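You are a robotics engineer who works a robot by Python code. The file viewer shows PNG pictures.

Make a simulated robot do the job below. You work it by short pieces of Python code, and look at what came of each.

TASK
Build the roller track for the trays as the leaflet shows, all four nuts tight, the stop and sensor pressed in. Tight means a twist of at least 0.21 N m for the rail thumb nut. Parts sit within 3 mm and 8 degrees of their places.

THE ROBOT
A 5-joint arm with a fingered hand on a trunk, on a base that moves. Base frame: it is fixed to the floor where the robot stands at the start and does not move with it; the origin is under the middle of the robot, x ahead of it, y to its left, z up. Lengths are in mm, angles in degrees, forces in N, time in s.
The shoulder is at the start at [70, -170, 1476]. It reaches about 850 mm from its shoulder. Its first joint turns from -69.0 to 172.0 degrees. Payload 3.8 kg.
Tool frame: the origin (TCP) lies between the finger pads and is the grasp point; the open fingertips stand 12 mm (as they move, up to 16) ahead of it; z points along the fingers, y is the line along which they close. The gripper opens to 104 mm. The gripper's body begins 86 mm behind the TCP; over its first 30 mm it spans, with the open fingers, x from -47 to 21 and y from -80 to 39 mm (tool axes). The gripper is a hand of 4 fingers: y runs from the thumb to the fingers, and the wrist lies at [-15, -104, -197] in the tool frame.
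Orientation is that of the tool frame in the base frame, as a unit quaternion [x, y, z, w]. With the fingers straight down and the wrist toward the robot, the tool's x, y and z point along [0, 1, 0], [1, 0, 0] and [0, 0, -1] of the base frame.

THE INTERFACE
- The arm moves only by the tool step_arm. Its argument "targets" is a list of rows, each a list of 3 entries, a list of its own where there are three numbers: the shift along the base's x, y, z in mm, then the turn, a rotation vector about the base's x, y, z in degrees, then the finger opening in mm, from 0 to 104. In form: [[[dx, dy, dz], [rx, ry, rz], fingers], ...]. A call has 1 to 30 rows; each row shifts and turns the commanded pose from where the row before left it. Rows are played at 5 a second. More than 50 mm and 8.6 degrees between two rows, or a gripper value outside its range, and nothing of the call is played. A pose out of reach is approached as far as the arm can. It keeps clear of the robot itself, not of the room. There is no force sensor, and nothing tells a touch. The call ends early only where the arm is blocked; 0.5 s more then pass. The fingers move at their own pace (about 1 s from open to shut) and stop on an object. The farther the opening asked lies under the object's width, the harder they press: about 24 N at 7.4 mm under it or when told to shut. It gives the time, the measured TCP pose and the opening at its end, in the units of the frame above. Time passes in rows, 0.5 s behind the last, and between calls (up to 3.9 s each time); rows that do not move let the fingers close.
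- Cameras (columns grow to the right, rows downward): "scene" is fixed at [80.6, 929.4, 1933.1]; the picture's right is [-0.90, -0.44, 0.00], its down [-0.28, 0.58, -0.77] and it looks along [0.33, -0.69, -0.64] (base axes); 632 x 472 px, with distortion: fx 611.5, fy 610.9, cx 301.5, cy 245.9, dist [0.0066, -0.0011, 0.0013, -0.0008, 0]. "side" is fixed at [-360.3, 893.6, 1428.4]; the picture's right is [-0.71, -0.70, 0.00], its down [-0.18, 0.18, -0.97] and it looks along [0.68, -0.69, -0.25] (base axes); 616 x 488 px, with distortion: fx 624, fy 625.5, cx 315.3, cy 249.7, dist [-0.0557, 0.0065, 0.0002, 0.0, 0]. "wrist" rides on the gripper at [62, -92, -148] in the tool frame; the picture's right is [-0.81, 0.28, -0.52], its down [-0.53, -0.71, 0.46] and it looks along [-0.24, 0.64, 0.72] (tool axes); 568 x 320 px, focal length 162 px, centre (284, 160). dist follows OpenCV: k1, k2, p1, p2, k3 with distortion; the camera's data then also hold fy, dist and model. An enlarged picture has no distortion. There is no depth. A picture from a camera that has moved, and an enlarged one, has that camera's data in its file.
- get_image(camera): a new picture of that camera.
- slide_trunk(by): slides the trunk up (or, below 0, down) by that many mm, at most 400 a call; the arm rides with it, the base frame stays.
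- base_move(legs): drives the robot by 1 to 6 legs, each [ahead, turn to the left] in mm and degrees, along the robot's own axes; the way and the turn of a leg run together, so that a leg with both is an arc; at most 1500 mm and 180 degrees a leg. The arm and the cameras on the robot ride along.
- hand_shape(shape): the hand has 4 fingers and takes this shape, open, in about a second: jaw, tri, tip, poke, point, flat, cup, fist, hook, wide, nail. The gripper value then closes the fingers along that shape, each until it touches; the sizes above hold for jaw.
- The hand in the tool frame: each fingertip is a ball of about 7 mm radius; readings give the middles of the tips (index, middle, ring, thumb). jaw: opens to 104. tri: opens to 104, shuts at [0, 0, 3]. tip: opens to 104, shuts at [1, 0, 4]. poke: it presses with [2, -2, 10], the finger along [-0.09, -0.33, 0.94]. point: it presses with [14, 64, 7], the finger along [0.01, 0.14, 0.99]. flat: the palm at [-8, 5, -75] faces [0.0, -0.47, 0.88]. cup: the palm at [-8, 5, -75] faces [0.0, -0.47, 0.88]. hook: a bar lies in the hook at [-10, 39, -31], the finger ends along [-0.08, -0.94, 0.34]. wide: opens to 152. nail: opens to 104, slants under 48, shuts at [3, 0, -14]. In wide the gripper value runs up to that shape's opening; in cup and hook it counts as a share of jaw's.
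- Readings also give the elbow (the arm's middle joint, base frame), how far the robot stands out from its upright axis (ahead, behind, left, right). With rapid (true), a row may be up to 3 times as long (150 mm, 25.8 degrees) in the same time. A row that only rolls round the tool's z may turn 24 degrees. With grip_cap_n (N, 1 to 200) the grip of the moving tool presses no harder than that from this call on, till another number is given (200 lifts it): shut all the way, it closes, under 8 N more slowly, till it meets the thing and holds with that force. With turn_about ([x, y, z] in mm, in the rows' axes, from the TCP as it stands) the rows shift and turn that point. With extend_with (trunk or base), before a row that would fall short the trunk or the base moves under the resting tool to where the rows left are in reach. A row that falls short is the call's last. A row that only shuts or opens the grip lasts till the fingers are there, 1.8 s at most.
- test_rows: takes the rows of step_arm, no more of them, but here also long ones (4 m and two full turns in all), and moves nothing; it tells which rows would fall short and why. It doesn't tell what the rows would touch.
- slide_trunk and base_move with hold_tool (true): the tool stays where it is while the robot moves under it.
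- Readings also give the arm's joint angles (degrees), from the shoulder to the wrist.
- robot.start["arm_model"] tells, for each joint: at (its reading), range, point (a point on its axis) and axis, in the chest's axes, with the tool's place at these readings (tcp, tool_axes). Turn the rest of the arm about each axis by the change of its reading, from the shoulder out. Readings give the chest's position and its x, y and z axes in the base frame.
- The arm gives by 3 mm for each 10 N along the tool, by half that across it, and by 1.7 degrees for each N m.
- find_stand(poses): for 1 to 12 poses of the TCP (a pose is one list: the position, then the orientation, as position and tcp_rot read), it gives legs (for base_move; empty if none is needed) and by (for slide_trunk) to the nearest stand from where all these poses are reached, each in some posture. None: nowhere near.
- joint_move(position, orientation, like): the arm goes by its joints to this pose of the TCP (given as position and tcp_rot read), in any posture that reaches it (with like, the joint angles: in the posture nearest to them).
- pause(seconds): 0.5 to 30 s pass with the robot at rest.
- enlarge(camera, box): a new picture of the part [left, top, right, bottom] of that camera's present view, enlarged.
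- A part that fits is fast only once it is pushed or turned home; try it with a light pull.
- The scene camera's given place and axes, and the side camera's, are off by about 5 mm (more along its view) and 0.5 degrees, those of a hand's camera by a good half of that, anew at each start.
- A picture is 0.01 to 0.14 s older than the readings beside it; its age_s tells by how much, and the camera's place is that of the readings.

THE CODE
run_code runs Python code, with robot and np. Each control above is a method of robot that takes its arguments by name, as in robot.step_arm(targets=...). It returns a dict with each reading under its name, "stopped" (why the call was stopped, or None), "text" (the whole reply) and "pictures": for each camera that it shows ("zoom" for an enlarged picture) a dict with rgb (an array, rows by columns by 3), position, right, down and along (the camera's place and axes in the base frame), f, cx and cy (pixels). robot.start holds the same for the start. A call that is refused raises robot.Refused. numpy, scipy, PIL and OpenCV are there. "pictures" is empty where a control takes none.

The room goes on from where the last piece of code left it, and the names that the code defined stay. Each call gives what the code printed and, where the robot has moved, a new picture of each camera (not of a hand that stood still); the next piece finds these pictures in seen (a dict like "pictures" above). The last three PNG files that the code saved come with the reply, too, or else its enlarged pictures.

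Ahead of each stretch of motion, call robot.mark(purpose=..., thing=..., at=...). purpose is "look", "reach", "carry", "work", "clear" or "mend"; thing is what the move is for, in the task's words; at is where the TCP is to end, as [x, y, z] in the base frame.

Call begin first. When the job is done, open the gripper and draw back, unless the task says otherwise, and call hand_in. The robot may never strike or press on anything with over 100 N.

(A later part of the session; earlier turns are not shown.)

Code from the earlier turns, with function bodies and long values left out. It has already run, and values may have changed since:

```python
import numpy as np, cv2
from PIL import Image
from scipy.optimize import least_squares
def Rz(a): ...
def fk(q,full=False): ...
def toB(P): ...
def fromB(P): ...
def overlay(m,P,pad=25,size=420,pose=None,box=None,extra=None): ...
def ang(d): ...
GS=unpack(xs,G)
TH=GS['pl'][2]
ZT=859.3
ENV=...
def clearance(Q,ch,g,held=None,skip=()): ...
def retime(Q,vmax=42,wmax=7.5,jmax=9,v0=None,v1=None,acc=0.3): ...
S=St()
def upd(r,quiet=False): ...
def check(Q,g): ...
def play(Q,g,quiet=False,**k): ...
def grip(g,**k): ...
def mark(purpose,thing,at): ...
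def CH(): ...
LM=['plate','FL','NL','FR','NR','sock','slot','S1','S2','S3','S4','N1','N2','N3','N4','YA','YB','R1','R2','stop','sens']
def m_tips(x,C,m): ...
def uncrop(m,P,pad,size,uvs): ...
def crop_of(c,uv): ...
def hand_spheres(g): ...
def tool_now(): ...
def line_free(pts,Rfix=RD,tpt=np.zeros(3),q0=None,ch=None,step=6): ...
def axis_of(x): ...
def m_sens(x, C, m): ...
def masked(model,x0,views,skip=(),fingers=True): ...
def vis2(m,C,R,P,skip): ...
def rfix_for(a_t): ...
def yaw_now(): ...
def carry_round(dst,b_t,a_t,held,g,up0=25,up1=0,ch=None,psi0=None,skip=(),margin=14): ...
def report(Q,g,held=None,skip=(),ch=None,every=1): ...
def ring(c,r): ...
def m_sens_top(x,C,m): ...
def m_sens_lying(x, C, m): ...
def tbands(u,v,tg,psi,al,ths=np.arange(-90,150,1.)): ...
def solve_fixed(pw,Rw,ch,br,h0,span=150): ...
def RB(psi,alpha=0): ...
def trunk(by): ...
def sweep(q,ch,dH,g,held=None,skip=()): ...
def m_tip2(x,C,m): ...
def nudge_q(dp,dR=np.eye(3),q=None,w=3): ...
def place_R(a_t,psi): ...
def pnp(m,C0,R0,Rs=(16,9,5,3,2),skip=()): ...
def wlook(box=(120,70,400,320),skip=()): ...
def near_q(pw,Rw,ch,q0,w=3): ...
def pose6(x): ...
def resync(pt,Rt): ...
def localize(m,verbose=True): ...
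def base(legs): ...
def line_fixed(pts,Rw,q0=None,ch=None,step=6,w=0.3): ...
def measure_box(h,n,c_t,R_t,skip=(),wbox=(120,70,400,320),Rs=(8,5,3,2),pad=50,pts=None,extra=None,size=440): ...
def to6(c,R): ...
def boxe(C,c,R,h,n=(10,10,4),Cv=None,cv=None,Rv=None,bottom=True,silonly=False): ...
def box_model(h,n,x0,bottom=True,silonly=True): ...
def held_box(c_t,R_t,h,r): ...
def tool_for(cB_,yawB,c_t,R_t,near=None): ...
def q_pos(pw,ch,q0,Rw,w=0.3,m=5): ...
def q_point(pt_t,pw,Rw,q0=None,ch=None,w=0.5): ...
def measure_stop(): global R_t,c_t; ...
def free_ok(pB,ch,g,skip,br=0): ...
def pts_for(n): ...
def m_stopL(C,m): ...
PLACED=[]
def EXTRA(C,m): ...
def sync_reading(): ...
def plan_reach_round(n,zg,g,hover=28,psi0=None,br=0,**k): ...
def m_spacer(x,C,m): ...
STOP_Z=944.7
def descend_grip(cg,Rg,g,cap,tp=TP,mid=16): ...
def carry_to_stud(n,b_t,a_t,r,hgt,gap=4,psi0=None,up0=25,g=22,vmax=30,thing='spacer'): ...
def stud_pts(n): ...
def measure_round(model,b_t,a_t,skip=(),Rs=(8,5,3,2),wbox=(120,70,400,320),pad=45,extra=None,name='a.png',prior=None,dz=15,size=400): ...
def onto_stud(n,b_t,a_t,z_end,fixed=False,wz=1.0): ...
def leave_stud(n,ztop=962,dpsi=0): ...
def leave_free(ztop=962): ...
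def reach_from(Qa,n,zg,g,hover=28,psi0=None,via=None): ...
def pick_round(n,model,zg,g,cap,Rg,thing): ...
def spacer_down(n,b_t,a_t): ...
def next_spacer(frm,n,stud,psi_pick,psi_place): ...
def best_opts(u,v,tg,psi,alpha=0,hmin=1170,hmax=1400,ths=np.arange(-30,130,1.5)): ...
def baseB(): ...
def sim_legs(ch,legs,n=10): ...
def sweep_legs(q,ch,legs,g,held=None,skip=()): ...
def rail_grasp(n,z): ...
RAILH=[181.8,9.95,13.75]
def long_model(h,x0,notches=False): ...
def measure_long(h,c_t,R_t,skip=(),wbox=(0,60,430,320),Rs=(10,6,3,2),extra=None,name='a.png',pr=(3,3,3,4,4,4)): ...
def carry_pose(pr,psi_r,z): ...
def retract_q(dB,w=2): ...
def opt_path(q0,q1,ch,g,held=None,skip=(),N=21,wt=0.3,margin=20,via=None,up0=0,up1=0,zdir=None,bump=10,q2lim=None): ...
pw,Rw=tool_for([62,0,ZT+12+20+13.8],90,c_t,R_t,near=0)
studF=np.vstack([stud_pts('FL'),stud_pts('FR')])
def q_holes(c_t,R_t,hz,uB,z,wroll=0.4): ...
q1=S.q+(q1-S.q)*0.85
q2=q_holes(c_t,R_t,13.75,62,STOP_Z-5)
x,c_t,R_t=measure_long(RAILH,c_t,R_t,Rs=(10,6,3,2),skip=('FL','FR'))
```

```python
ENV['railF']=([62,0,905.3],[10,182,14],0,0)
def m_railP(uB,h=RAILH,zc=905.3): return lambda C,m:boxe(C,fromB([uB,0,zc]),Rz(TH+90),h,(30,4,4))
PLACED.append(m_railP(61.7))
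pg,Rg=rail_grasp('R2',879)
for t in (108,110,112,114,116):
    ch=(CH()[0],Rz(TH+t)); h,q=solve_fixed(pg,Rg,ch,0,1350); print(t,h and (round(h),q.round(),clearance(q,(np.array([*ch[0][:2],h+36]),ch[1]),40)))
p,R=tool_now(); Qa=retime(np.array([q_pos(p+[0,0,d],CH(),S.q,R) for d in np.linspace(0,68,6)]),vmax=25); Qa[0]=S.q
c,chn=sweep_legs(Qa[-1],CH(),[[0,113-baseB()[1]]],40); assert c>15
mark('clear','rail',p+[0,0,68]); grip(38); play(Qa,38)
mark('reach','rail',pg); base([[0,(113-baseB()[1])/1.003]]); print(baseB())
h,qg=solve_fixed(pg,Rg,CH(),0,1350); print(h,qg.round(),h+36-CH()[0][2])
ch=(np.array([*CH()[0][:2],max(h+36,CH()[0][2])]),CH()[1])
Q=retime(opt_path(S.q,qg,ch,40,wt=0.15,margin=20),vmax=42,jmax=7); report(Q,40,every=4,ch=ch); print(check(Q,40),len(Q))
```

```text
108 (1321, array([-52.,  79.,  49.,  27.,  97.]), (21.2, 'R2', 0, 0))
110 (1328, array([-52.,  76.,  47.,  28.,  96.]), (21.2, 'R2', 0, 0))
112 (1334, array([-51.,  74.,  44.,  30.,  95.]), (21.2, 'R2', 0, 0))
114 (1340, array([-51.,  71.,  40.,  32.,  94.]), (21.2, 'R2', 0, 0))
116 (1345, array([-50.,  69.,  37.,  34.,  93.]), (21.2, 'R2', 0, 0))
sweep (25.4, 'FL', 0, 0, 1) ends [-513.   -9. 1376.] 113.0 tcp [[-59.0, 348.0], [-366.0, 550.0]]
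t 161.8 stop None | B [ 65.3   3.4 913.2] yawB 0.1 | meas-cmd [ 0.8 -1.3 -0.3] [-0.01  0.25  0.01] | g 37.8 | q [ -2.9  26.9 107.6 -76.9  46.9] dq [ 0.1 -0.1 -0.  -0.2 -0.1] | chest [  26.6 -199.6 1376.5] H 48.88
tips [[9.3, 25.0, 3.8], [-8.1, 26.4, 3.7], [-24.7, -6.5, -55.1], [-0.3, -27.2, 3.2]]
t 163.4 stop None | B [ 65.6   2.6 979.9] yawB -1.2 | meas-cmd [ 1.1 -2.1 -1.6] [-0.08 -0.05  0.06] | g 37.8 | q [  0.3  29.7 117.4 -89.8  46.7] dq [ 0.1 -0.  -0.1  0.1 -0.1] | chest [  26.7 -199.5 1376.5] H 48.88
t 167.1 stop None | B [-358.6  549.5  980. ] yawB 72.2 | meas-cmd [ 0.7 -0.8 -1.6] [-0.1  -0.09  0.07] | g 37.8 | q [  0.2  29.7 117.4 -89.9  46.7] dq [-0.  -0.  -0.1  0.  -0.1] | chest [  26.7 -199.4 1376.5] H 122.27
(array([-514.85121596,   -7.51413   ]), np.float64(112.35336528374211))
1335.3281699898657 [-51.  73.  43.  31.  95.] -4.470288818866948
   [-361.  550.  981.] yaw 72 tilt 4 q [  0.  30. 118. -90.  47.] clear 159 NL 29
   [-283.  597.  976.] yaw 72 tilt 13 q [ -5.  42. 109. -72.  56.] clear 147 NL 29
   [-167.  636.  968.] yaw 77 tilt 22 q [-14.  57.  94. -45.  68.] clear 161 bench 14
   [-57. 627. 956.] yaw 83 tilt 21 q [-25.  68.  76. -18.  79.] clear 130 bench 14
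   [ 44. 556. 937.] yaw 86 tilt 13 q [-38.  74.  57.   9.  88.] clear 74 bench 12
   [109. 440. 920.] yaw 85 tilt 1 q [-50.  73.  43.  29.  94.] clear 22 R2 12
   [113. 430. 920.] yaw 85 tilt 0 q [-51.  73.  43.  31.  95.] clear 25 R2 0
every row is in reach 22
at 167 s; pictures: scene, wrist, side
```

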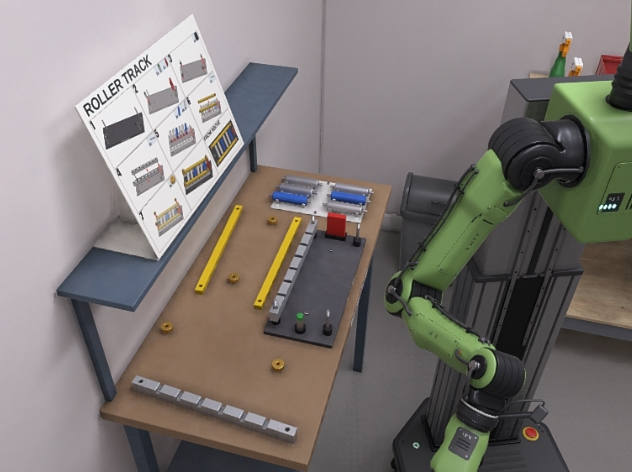

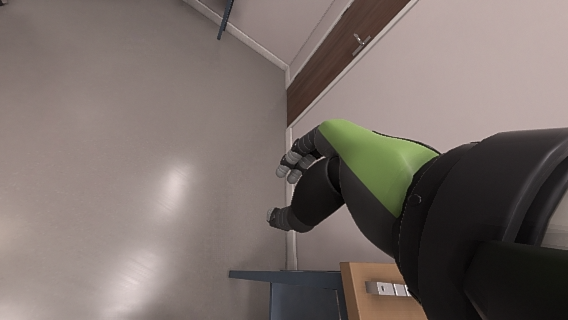

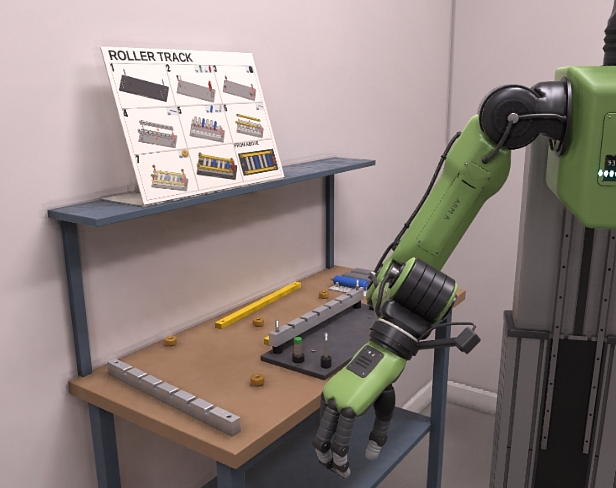

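```python
play(Q,38)
LM.remove('R2'); p,R=tool_now(); c=np.array([*GS['R2'][:2],ZT+13.9])
x,c_t,R_t=measure_long(RAILH,R.T@(c-p),R.T@Rz(GS['R2'][2]),skip=('R2',),wbox=(0,40,430,320))
e=S.Rn.T@(c-S.pn); print('offset in tool',e.round(1))
for u,v in [(-496,-180),(-510,-150),(-520,-120),(-460,-150),(-430,-130)]:
    print(u,v,'N:',best_opts(u,v,(-62,0,912),0),'| rF1',best_opts(u,v,(171,-312,882),90,hmin=1150),'| rF3',best_opts(u,v,(161,-409,882),90,hmin=1150),'| rN3',best_opts(u,v,(5,-408,882),90,hmin=1150),'| pL',best_opts(u,v,(0,120,918),90,hmin=1150),'| pR',best_opts(u,v,(0,-120,918),90,hmin=1150))
```

```text
t 171.7 stop None | B [116.  429.5 919.2] yawB 85.2 | meas-cmd [ 1.  -1.  -0.8] [-0.24 -0.01  0.06] | g 37.6 | q [-51.4  73.2  42.8  30.7  94.9] dq [-0.2  0.1  0.2 -0.   0.3] | chest [  26.6 -199.2 1376.5] H 122.21
Traceback (most recent call last):
  File "code47", line 9, in wlook
    m=mosaic('wrist',list(box)); p,R=tool_now(); pnp(m,p+R@t_ct,R_ct@R.T,skip=skip)
                                                 ~~~^^^^^^^^^^^^^^^^^^^^^^^^^^^^^^^
  File "code47", line 5, in pnp
    x=efit(lambda x,C,m:(P,Tg),np.zeros(6),[m],Rs=Rs,posef=pf,prior=lambda x:x/[6,6,6,1,1,1],verbose=False)
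  File "code16", line 41, in efit
    off,w=find_edges(m,uv,nr,Rr*m.get('rs',1)); data.append((uv+nr*off[:,None],nr,w/m.get('rs',1)))
          ~~~~~~~~~~^^^^^^^^^^^^^^^^^^^^^^^^^^
  File "code16", line 25, in find_edges
    prof=prof+cv2.remap(g,xy[...,0],xy[...,1],cv2.INTER_LINEAR,borderMode=cv2.BORDER_REPLICATE)/3
              ~~~~~~~~~^^^^^^^^^^^^^^^^^^^^^^^^^^^^^^^^^^^^^^^^^^^^^^^^^^^^^^^^^^^^^^^^^^^^^^^^
cv2.error: OpenCV(4.12.0) /io/opencv/modules/imgproc/src/imgwarp.cpp:1703: error: (-215:Assertion failed) !_map1.empty() in function 'remap'
at 172 s; pictures: scene, wrist, side, 1473_zoom.png, 1474_zoom.png, 1475_zoom.png
```

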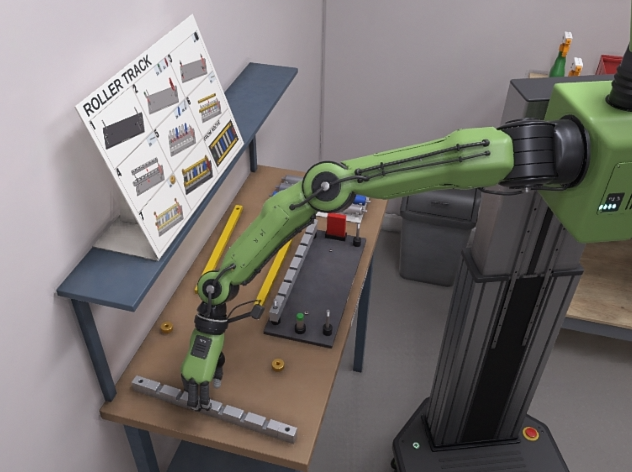

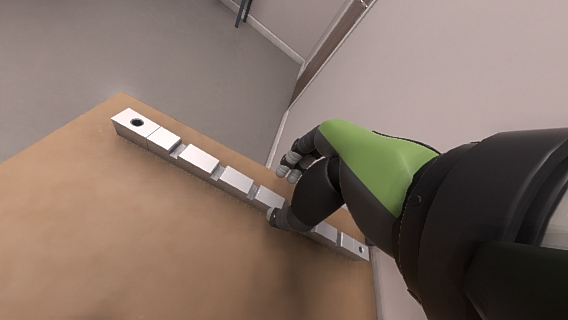

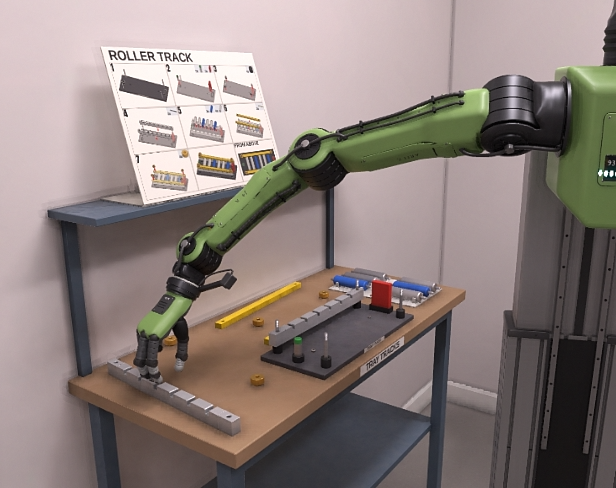

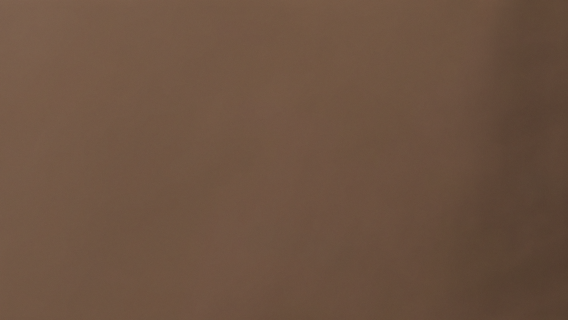

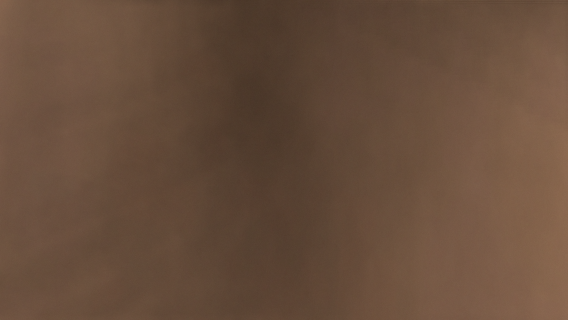

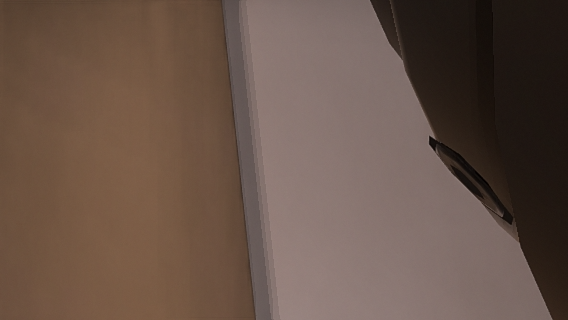

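```python
LM.append('R2'); mw=wlook((90,80,400,290)); LM.remove('R2'); Image.fromarray(overlay(mw,mw['lm'],size=500)).save('a.png')
c=np.array([*GS['R2'][:2],ZT+13.9]); c_t,R_t=S.Rn.T@(c-S.pn),S.Rn.T@Rz(GS['R2'][2]); print('offset in tool',c_t.round(1),R_t.round(3))
for u,v in [(-496,-180),(-510,-150),(-520,-120),(-460,-150),(-430,-130)]:
    print(u,v,'N:',best_opts(u,v,(-62,0,912),0),'| rF1',best_opts(u,v,(171,-312,882),90,hmin=1150),'| rF3',best_opts(u,v,(161,-409,882),90,hmin=1150),'| rN3',best_opts(u,v,(5,-408,882),90,hmin=1150),'| pL',best_opts(u,v,(0,120,918),90,hmin=1150),'| pR',best_opts(u,v,(0,-120,918),90,hmin=1150))
```

```text
pnp 85 0.84 tool B [113.   428.51 918.93] vs expected [-0.16 -1.84 -0.59] [0.04 0.35 0.02] vs reading [-1.1 -0.5  0. ] rot left [-0.04  0.04  0.03]
offset in tool [-0.3  1.3 45.7] [[-1.     0.     0.005]
 [ 0.     1.     0.002]
 [-0.005  0.002 -1.   ]]
-496 -180 N: th82 h1381 lev-16 m17 n6 | rF1 th45 h1239 lev-68 m19 n8* | rF3 th33 h1163 lev-26 m16 n5* | rN3 th12 h1166 lev-15 m19 n7* | pL th64 h1214 lev-20 m20 n12* | pR th38 h1201 lev-19 m20 n10*
-510 -150 N: th80 h1387 lev-16 m16 n7 | rF1 th48 h1238 lev-136 m25 n7* | rF3 th38 h1160 lev-38 m14 n2* | rN3 th12 h1166 lev-15 m18 n6* | pL th62 h1215 lev-20 m22 n12* | pR th36 h1220 lev-22 m23 n10*
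-520 -120 N: th75 h1382 lev-16 m16 n7 | rF1 th46 h1205 lev-82 m18 n5* | rF3 -- | rN3 th12 h1165 lev-15 m19 n5* | pL th58 h1216 lev-21 m22 n10* | pR th33 h1215 lev-21 m22 n10*
-460 -150 N: -- | rF1 th30 h1164 lev-19 m20 n8* | rF3 th36 h1240 lev-74 m18 n6* | rN3 th8 h1181 lev-16 m18 n8* | pL th63 h1228 lev-23 m22 n11* | pR th42 h1299 lev-59 m20 n10*
-430 -130 N: -- | rF1 th39 h1283 lev-104 m19 n9* | rF3 th21 h1160 lev-18 m16 n6* | rN3 th3 h1177 lev-14 m17 n5* | pL th78 h1361 lev81 m11 n1, th69 h1294 lev-54 m19 n11* | pR th40 h1311 lev-75 m17 n9*
at 172 s; pictures: a.png
```

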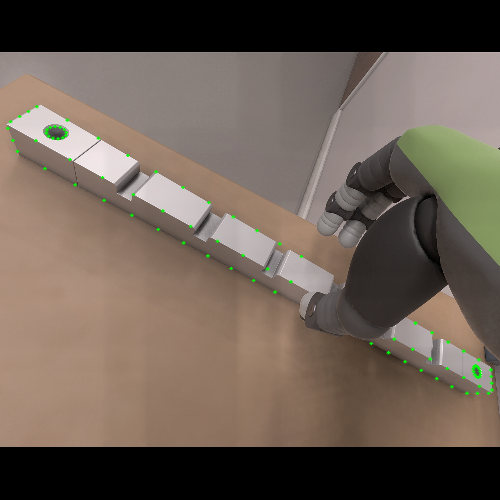

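```python
q1=nudge_q(S.Rn@[0,2.6,0],w=0.7); play(np.array([S.q,q1]),34)
trunk(879-tool_now()[0][2]); grip(0,grip_cap_n=20); del ENV['R2']
c_t=np.array([-0.5,-2.5,6.8]); held=held_box(c_t,R_t,[182,10,14],14)
c=min(clearance(S.q,(CH()[0]+[0,0,d],CH()[1]),20,held) for d in (20,60,90,110,125)); print(c); assert c[0]>10
mark('carry','rail',fromB([-62,0,912])); trunk(1460-CH()[0][2]); print(S.tips.tolist())
pw,Rw=tool_for([-62,0,905.3],90,c_t,R_t,near=0)
legs=[[-172,82-baseB()[1]]]; chn=sim_legs(CH(),legs)[-1]; h,qp=solve_fixed(pw,Rw,chn,0,1385); print(h,qp.round())
qc=q_pos(pw+[0,0,82],chn,qp,Rw,w=1); c,chn=sweep_legs(qc,CH(),legs,20,held)
Q=retime(opt_path(S.q,qc,CH(),20,held=held,wt=0.4,margin=22,bump=0),vmax=30,wmax=5.5,jmax=6.5,acc=0.2); report(Q,20,held,every=4); print(check(Q,0),len(Q))
```

```text
t 173.0 stop None | B [115.8 433.  919.7] yawB 85.0 | meas-cmd [0.7 1.4 0.6] [-0.25 -0.6  -0.06] | g 35.9 | q [-51.3  73.4  43.2  29.8  94.7] dq [-0.6  0.6  0.7 -0.7  0.4] | chest [  26.6 -199.2 1376.5] H 122.21
t 174.1 stop None | B [115.9 432.9 879.1] yawB 85.1 | meas-cmd [-0.4  2.8  0.6] [-0.26 -0.48  0.05] | g 35.9 | q [-51.4  73.4  43.1  29.9  94.8] dq [-0.7  0.6  0.6 -0.6  0.5] | chest [  27.7 -200.7 1335.8] H 122.21
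t 175.8 stop None | B [116.2 432.  878.7] yawB 85.1 | meas-cmd [0.2 1.8 0.3] [-0.37 -0.26  0.05] | g 16.4 | q [-51.3  73.4  43.2  29.9  94.7] dq [-0.6  0.6  0.7 -0.6  0.4] | chest [  27.7 -200.5 1335.8] H 122.22
tips [[7.2, 13.8, 2.9], [-10.0, 14.0, 3.3], [-24.8, -7.4, -59.8], [-1.2, -16.2, 2.2]]
(18.0, 'bench', 0, 25)
t 177.8 stop None | B [ 116.   431.7 1001.3] yawB 85.0 | meas-cmd [-0.3  1.2 -0.9] [-0.44 -0.43 -0.06] | g 14.9 | q [-51.2  73.2  43.4  29.6  94.6] dq [-0.5  0.4  0.9 -0.9  0.3] | chest [  28.4 -199.8 1460.5] H 122.21
[[7.2, 13.8, 2.9], [-8.6, 13.1, 3.5], [-25.5, -4.8, -65.3], [-1.2, -16.2, 2.2]]
1377.0728753435944 [-38.  46. 128. -94. 110.]
sweep (28.4, 'NL', 0, 25, 9) ends [-494. -176. 1460.] 82.0 tcp [[-120.0, 194.0], [-60.0, 0.0]]
   [ 113.  431. 1003.] yaw 85 tilt 0 q [-51.  73.  43.  31.  94.] clear 25 shelf 24
   [  80.  480. 1000.] yaw 83 tilt 4 q [-47.  74.  51.  20.  96.] clear 63 shelf 24
   [ -2. 545. 999.] yaw 77 tilt 9 q [-42.  74.  70.  -5.  99.] clear 119 bench 41
   [-82. 546. 998.] yaw 69 tilt 11 q [-40.  72.  89. -31. 102.] clear 117 bench 41
   [-149.  499.  996.] yaw 57 tilt 10 q [-39.  66. 107. -56. 105.] clear 112 bench 41
   [-204.  415.  994.] yaw 40 tilt 4 q [-38.  53. 122. -82. 108.] clear 109 bench 41
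   [-229.  364.  994.] yaw 30 tilt 0 q [-38.  46. 128. -94. 110.] clear 90 NL 41
every row is in reach 25
at 178 s; pictures: scene, wrist, side
```

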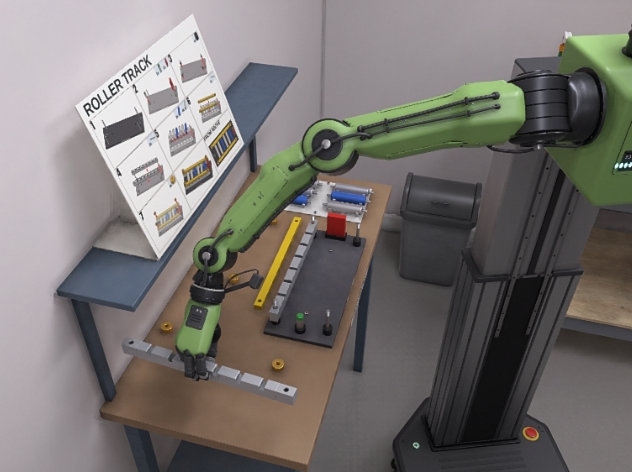

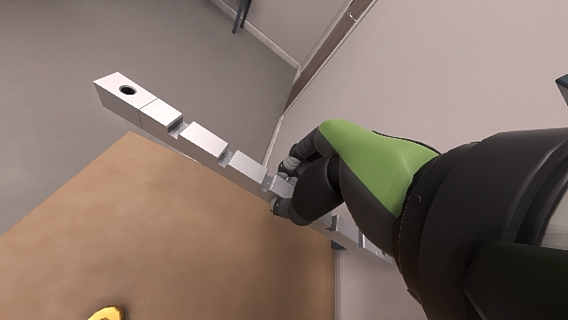

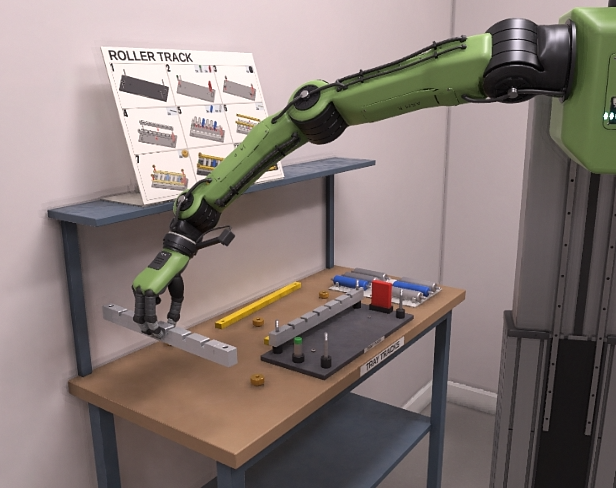

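```python
play(Q,0); base([[-172,82-baseB()[1]]]); sync_reading(); print(baseB(),S.tips.tolist())
x,c_t,R_t=measure_long(RAILH,c_t,R_t,Rs=(20,12,6,3,2))
pw,Rw=tool_for([-62,0,905.3],90,c_t,R_t,near=0); h,qp=solve_fixed(pw,Rw,CH(),0,1390); print(h,CH()[0][2]-h,qp.round())
```

```text
t 183.7 stop None | B [-227.4  365.7  995.8] yawB 30.4 | meas-cmd [-1.5  1.9 -0.3] [-0.22 -0.16  0.15] | g 14.0 | q [-36.8  45.4 128.  -94.8 108.8] dq [ 0.8 -0.4 -0.1 -0.5 -1. ] | chest [  28.  -200.  1462.3] H 122.21
t 186.0 stop None | B [-56.3  -6.2 995.2] yawB -0.2 | meas-cmd [-2.3  2.7  0.5] [-0.65 -0.05  0.23] | g 13.4 | q [-36.6  45.2 127.8 -95.1 108.4] dq [ 1.  -0.6 -0.3 -0.8 -1.4] | chest [  80.  -369.  1460.7] H 91.51
(array([-491.57628673, -183.7532094 ]), np.float64(81.59832080698664)) [[8.0, 13.2, 4.3], [-8.9, 12.8, 3.9], [-25.4, -3.7, -65.7], [-1.5, -16.0, 3.0]]
pnp 508 0.66 tool B [-56.77  -7.18 994.89] vs expected [ 1.34 -0.34 -0.01] [ 0.16 -0.19  0.06] vs reading [ 1.4 -0.1 -0. ] rot left [ 0.02 -0.07  0.  ]
fit med 0.33 used [109, 173, 104] [116, 177, 112]
part B [-59.    -8.9  988.67] lean about u,v [-0.83  1.65] yawB -90.62 | in tool [-1.7  -2.22  6.22] change [-1.2   0.28 -0.58] [ 1.52 -0.35  0.5 ]
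  hole feet [[-61.14, -174.07, 977.38], [-57.66, 155.88, 972.48]]
1350.4061792048792 109.97941260189123 [ -36.   47.  132. -100.  109.]
at 186 s; pictures: scene, wrist, side, a.png
```

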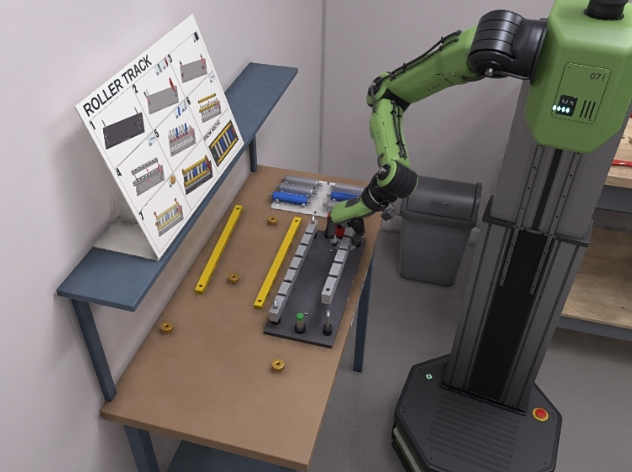

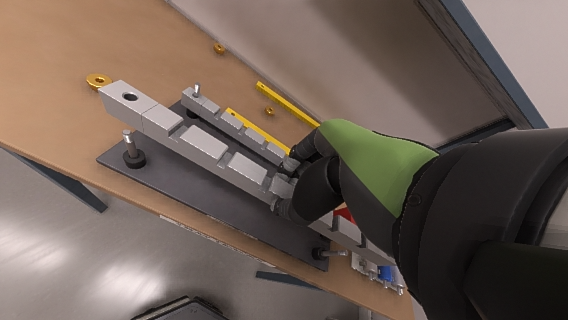

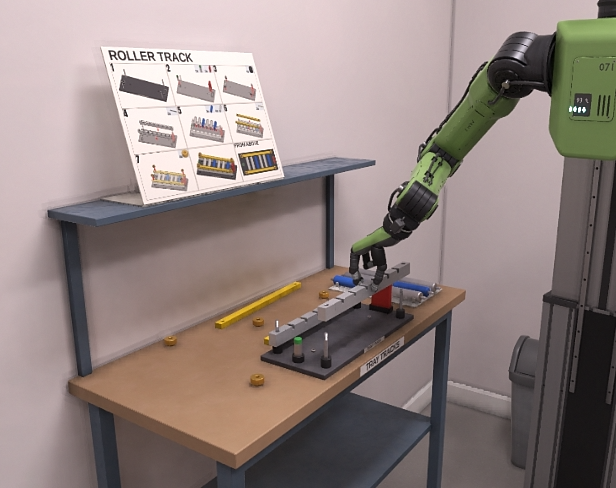

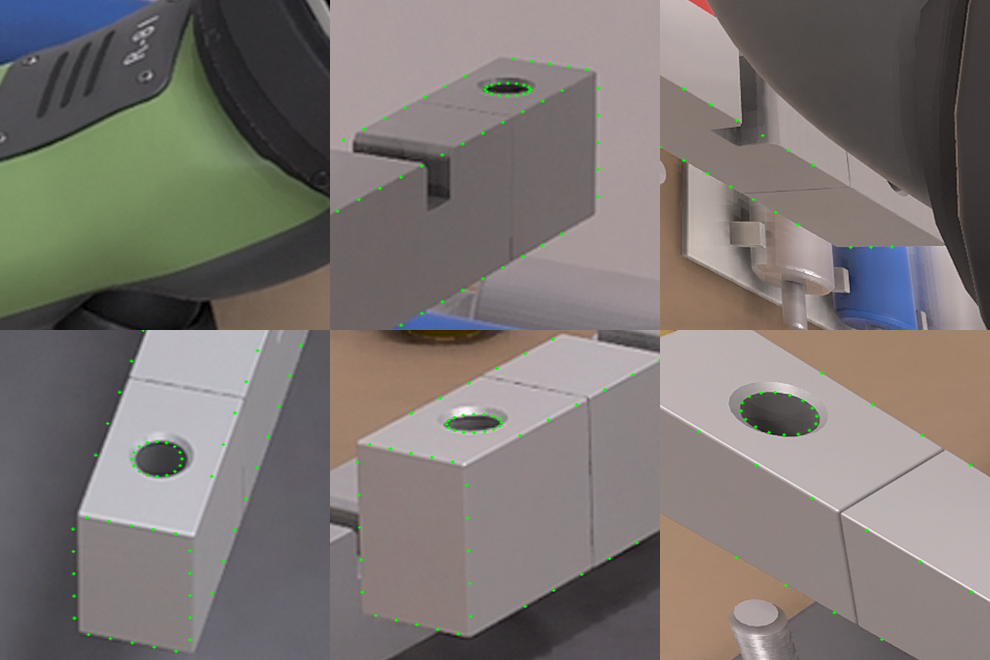

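```python
_wl=wlook; S.held=None
def wlook(box=(120,70,400,320),skip=()):
    if S.held is not None:
        c_t,R_t,h=S.held; p,R=tool_now(); ENV['held']=(toB(p+R@c_t),np.array(h)+3,ang((R@R_t)[:,0])-TH,0)
    try: return _wl(box,skip)
    finally: ENV.pop('held',None)
S.held=(c_t,R_t,RAILH)
Q=retime(np.array([S.q,(S.q+qp)/2,qp]),vmax=15,wmax=3.5,acc=0.2); mark('carry','rail',pw); play(Q,0); trunk(h+58.4-CH()[0][2])
studN=np.vstack([stud_pts('NL'),stud_pts('NR')])
x,c_t,R_t=measure_long(RAILH,c_t,R_t,extra=studN)
```

```text
t 187.6 stop None | B [ -58.9    1.4 1022.6] yawB 0.3 | meas-cmd [-1.  -1.8 -1.1] [-0.27 -0.08 -0.17] | g 13.9 | q [-35.9  47.2 132.3 -99.8 109. ] dq [-0.2  0.1 -0.2 -0.1  0.1] | chest [  80.7 -368.1 1462.8] H 91.51
t 188.8 stop None | B [-57.6   2.6 970.6] yawB 0.4 | meas-cmd [ 1.4 -1.7 -1. ] [-0.2   0.02 -0.09] | g 13.9 | q [-35.8  47.1 132.4 -99.9 108.9] dq [-0.1  0.  -0.1 -0.2  0. ] | chest [  79.3 -366.9 1410.6] H 91.51
pnp 335 0.81 tool B [-59.96   1.87 970.92] vs expected [0.02 0.22 0.93] [-0.09 -0.12 -0.03] vs reading [-0.5 -0.1  0.6] rot left [ 0.01 -0.06  0.  ]
fit med 0.28 used [113, 169, 106] [115, 176, 112]
part B [-62.08   1.07 964.55] lean about u,v [ 1.79 -0.91] yawB -89.06 | in tool [-0.83 -2.31  6.3 ] change [ 0.87 -0.09  0.08] [-0.87  1.92 -0.93]
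  hole feet [[-59.12, -163.39, 945.69], [-64.61, 166.4, 955.92]]
at 189 s; pictures: scene, wrist, side, a.png
```

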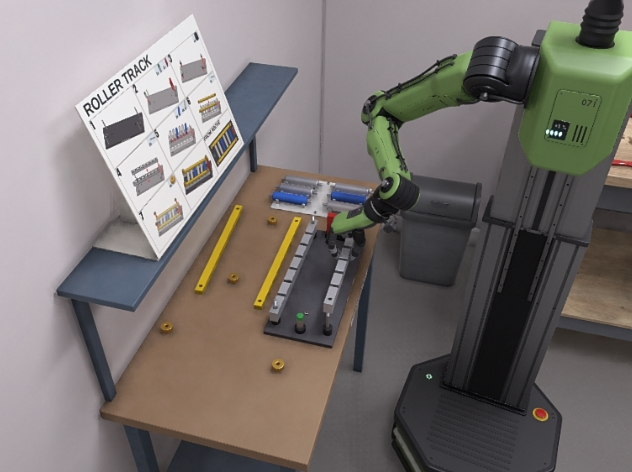

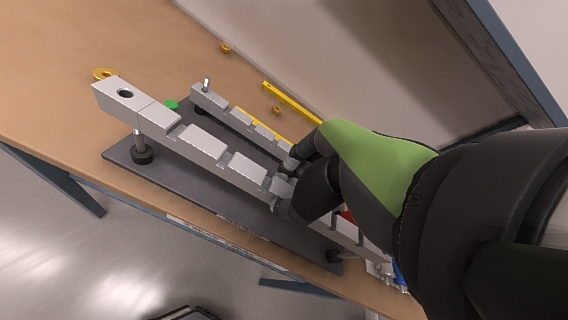

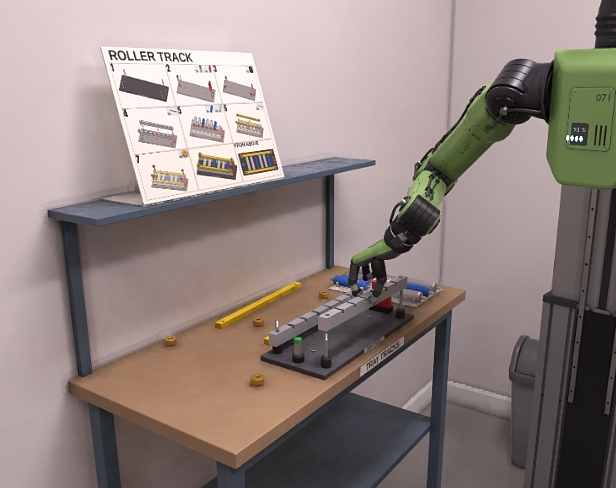

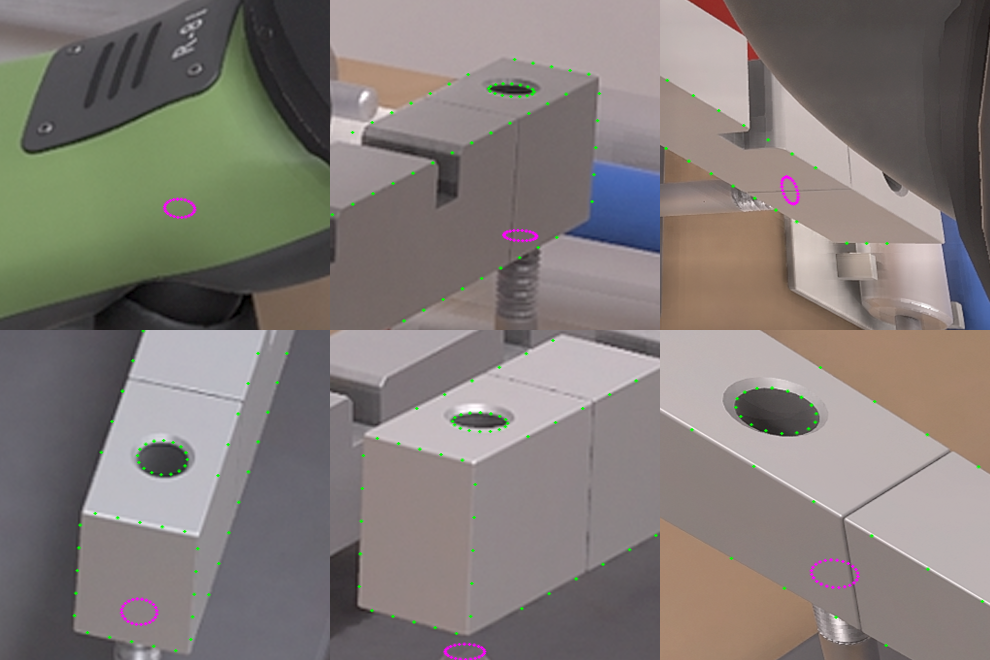

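```python
upd(robot.pause(seconds=2.5)); print(S.tips.tolist())
x,c_t,R_t=measure_long(RAILH,c_t,R_t,extra=studN,Rs=(20,12,6,3,2))
```

```text
t 191.3 stop None | B [-57.4   2.5 970.1] yawB 0.2 | meas-cmd [ 0.8 -0.  -0.8] [-0.16 -0.02 -0.23] | g 13.9 | q [-35.8  47.1 132.3 -99.8 108.9] dq [ 0.3 -0.2 -0.2 -0.2 -0.3] | chest [  79.5 -366.7 1410.6] H 91.51
[[8.0, 13.2, 4.3], [-8.9, 12.8, 3.9], [-25.4, -3.7, -65.7], [0.0, -15.7, 3.0]]
pnp 337 0.83 tool B [-59.61   1.59 970.42] vs expected [ 0.35 -0.27 -0.5 ] [-0.02 -0.05 -0.04] vs reading [-0.3 -0.2  0.6] rot left [ 0.01 -0.06  0.  ]
fit med 0.24 used [113, 171, 105] [117, 176, 113]
part B [-61.75   0.89 964.08] lean about u,v [ 1.77 -0.91] yawB -89.06 | in tool [-0.74 -2.33  6.27] change [ 0.09 -0.02 -0.03] [-0.02  0.01 -0.04]
  hole feet [[-58.8, -163.58, 945.29], [-64.27, 166.22, 955.39]]
at 191 s; pictures: scene, wrist, side, a.png
```

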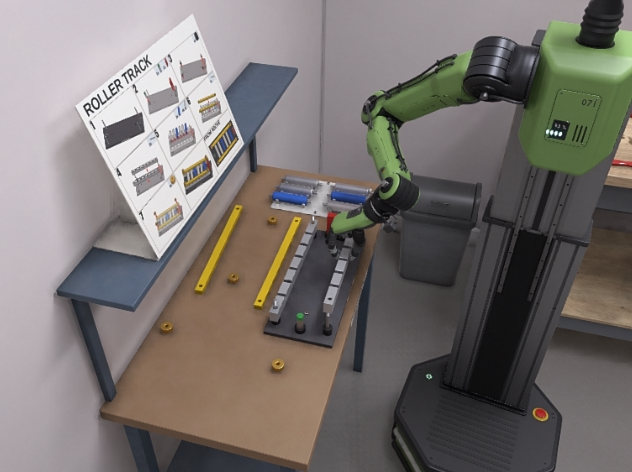

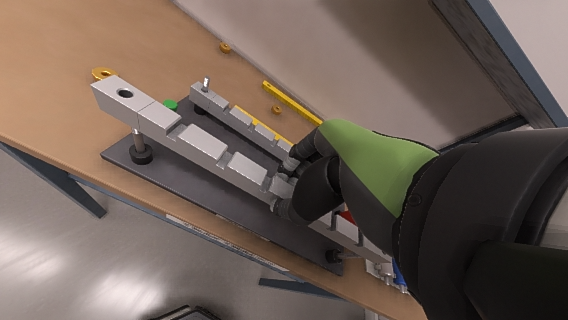

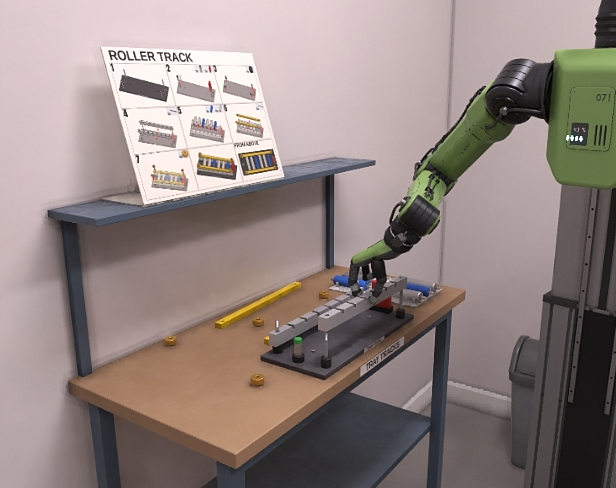

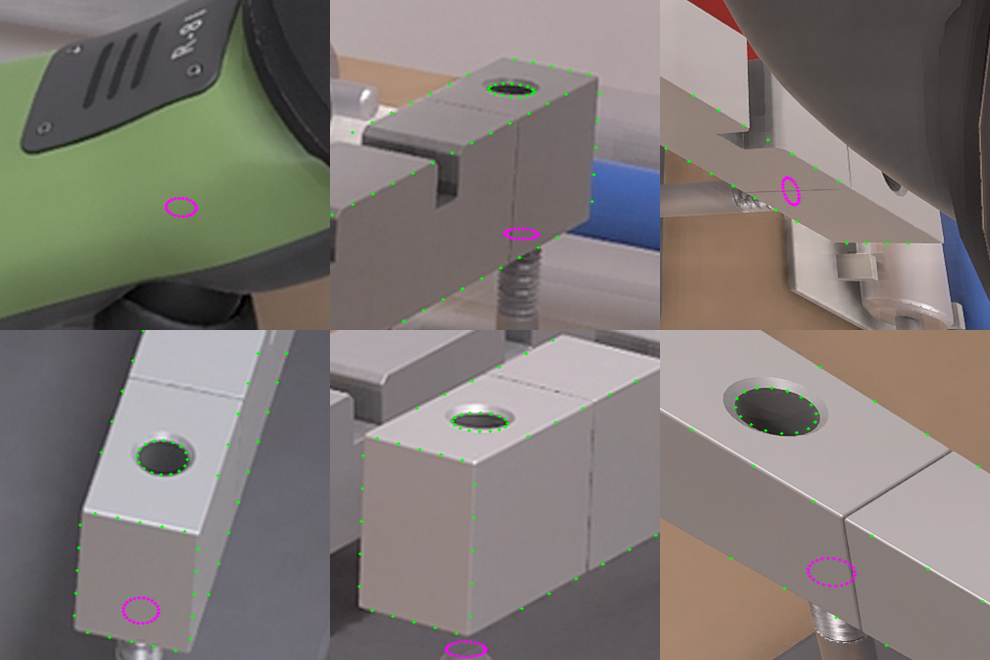

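```python
pw,Rw=tool_for([-62,0,905.3],90,c_t,R_t,near=0); h,qp=solve_fixed(pw,Rw,CH(),0,1370); print(h,CH()[0][2]-h,qp.round())
for z in (947.5,950,954): q1=q_holes(c_t,R_t,13.75,-62,z)
```

```text
1362.9982406461297 47.28981534101672 [ -34.   45.  130. -100.  106.]
left [-0.01  0.   -0.01 -0.01  0.   -0.01 -0.29]
left [-0.01  0.   -0.02 -0.01  0.   -0.02 -0.37]
left [-0.01  0.   -0.02 -0.01  0.   -0.03 -0.5 ]
at 191 s; pictures: none, as the robot has not moved
```

```python
q1=q_holes(c_t,R_t,13.75,-62,948.8); play(np.array([S.q+(q1-S.q)*t for t in (0,.15,.45,.8,1,1)]),0)
x,c_t,R_t=measure_long(RAILH,c_t,R_t,extra=studN,Rs=(12,6,3,2))
```

```text
left [-0.01  0.   -0.02 -0.01  0.   -0.02 -0.33]
t 192.4 stop None | B [-57.7   3.  968.5] yawB -0.4 | meas-cmd [ 0.5  1.7 -0.3] [ 0.27 -0.03  0.1 ] | g 13.9 | q [ -33.9   45.6  131.6 -101.9  106.7] dq [ 0.3  0.1 -0.   0.  -0. ] | chest [  79.5 -366.7 1410.6] H 91.51
pnp 338 0.82 tool B [-59.7    1.27 968.94] vs expected [0.35 0.41 0.13] [ 0.36 -0.01  0.21] vs reading [ 0.  -1.1  0.7] rot left [ 0.01 -0.04  0.  ]
fit med 0.22 used [111, 174, 106] [116, 177, 113]
part B [-61.82   0.48 962.57] lean about u,v [ 0.57 -0.84] yawB -89.75 | in tool [-0.7  -2.3   6.32] change [0.04 0.03 0.06] [ 0.01  0.22 -0.04]
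  hole feet [[-60.9, -164.37, 947.18], [-62.34, 165.61, 950.46]]
at 192 s; pictures: scene, wrist, side, a.png
```

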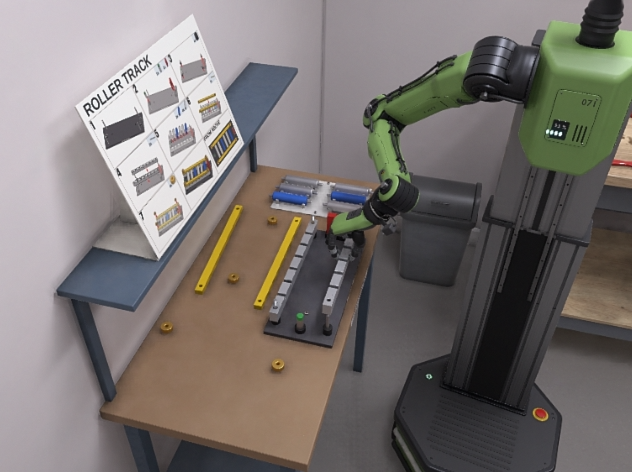

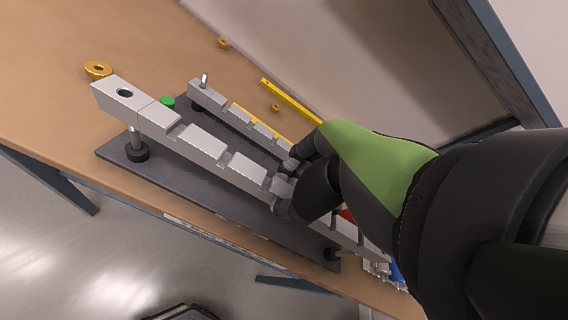

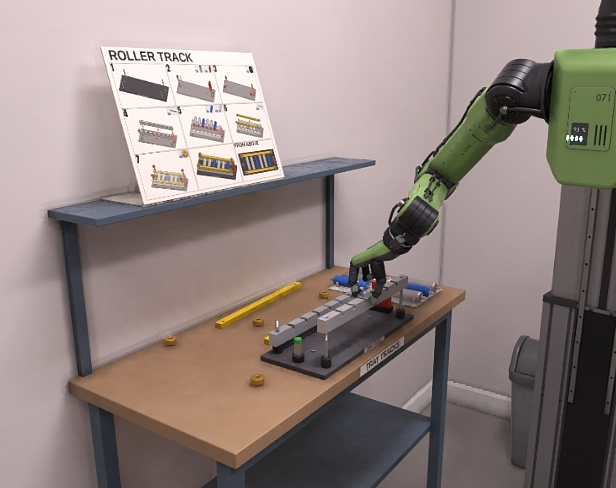

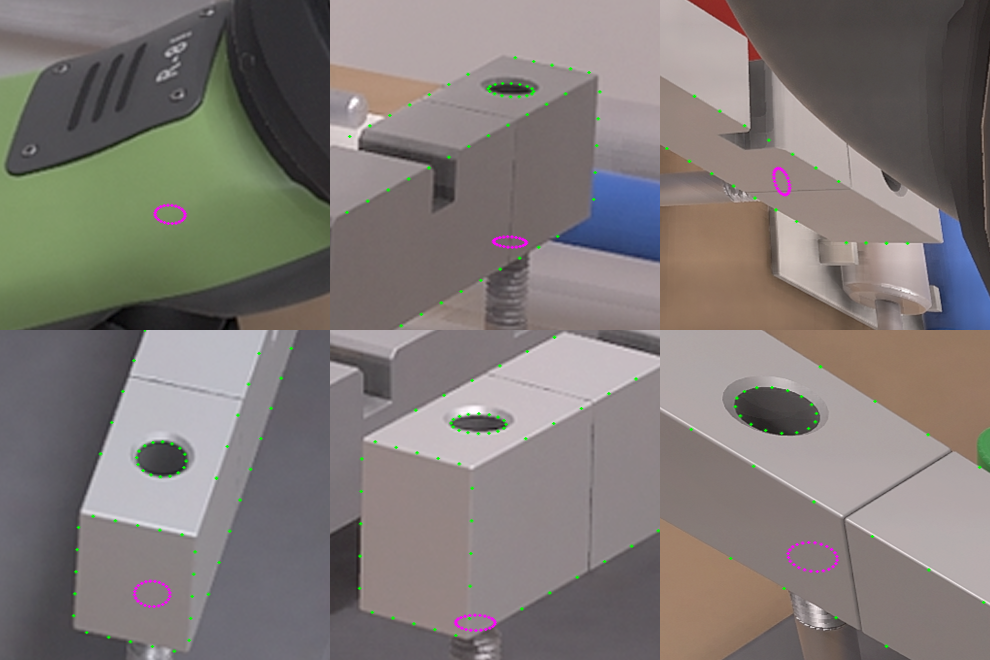

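```python
def engage_long(h3,uB,studs,zfinal,depth=5.5):
    global x,c_t,R_t
    q1=q_holes(c_t,R_t,h3[2],uB,STOP_Z+1.6); q2=q_holes(c_t,R_t,h3[2],uB,STOP_Z-depth)
    play(np.array([S.q,q1,q1+(q2-q1)/3,q1+(q2-q1)*2/3,q2]),0)
    x,c_t,R_t=measure_long(h3,c_t,R_t,Rs=(10,6,3,2),skip=studs); c,R=pose6(x); f=np.array([toB(c+R@[s*165,0,-h3[2]]) for s in (1,-1)])
    assert f[:,2].max()<STOP_Z-2.5 and np.abs(f[:,0]-uB).max()<1.3 and np.abs(np.abs(f[:,1])-165).max()<1.3
    return f[:,2].mean()-zfinal
mark('work','rail',pw); d=engage_long(RAILH,-62,('NL','NR'),891.1)
trunk(-d); x,c_t,R_t=measure_long(RAILH,c_t,R_t,Rs=(10,6,3,2),skip=('NL','NR'))
```

```text
left [-0.01  0.   -0.01 -0.01  0.   -0.01 -0.24]
left [-0.    0.   -0.   -0.    0.   -0.   -0.01]
t 193.5 stop None | B [-57.6   0.6 959.3] yawB -0.8 | meas-cmd [ 0.9 -1.   0.1] [-0.47 -0.12 -0.29] | g 13.9 | q [ -33.4   44.3  129.8 -101.2  105.5] dq [ 0.5 -0.2 -0.1 -0.8 -0.4] | chest [  79.4 -366.4 1410.6] H 91.51
pnp 317 0.81 tool B [-59.88   0.12 959.86] vs expected [-0.1  -0.73  0.58] [-0.29 -0.17 -0.25] vs reading [-0.4  0.2  0.9] rot left [ 0.01 -0.04  0.  ]
fit med 0.24 used [109, 174, 106] [115, 178, 113]
part B [-62.07  -0.59 953.47] lean about u,v [ 0.   -0.17] yawB -90.13 | in tool [-0.53 -2.28  6.38] change [0.17 0.02 0.06] [-0.05  0.32 -0.12]
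  hole feet [[-62.41, -165.59, 939.71], [-61.65, 164.41, 939.72]]
t 194.5 stop None | B [-57.7   0.8 911.5] yawB -0.7 | meas-cmd [ 0.6  1.1 -0.3] [-0.19  0.02  0.06] | g 14.0 | q [ -33.3   44.2  129.9 -101.3  105.5] dq [ 0.5 -0.2 -0.1 -0.3 -0.3] | chest [  79.4 -367.3 1362.6] H 91.51
pnp 256 0.8 tool B [-60.16   0.36 911.34] vs expected [-0.28  0.24  0.09] [-0.05  0.07 -0.01] vs reading [-0.7  0.1  0.1] rot left [ 0.   -0.02  0.  ]
fit med 0.17 used [106, 165, 101] [113, 178, 114]
part B [-62.42  -0.39 905.25] lean about u,v [-0.02  0.19] yawB -90.01 | in tool [-0.58 -2.33  6.07] change [-0.05 -0.05 -0.31] [ 0.26  0.01 -0.14]
  hole feet [[-62.48, -165.4, 891.58], [-62.44, 164.6, 891.43]]
at 195 s; pictures: scene, wrist, side, a.png
```

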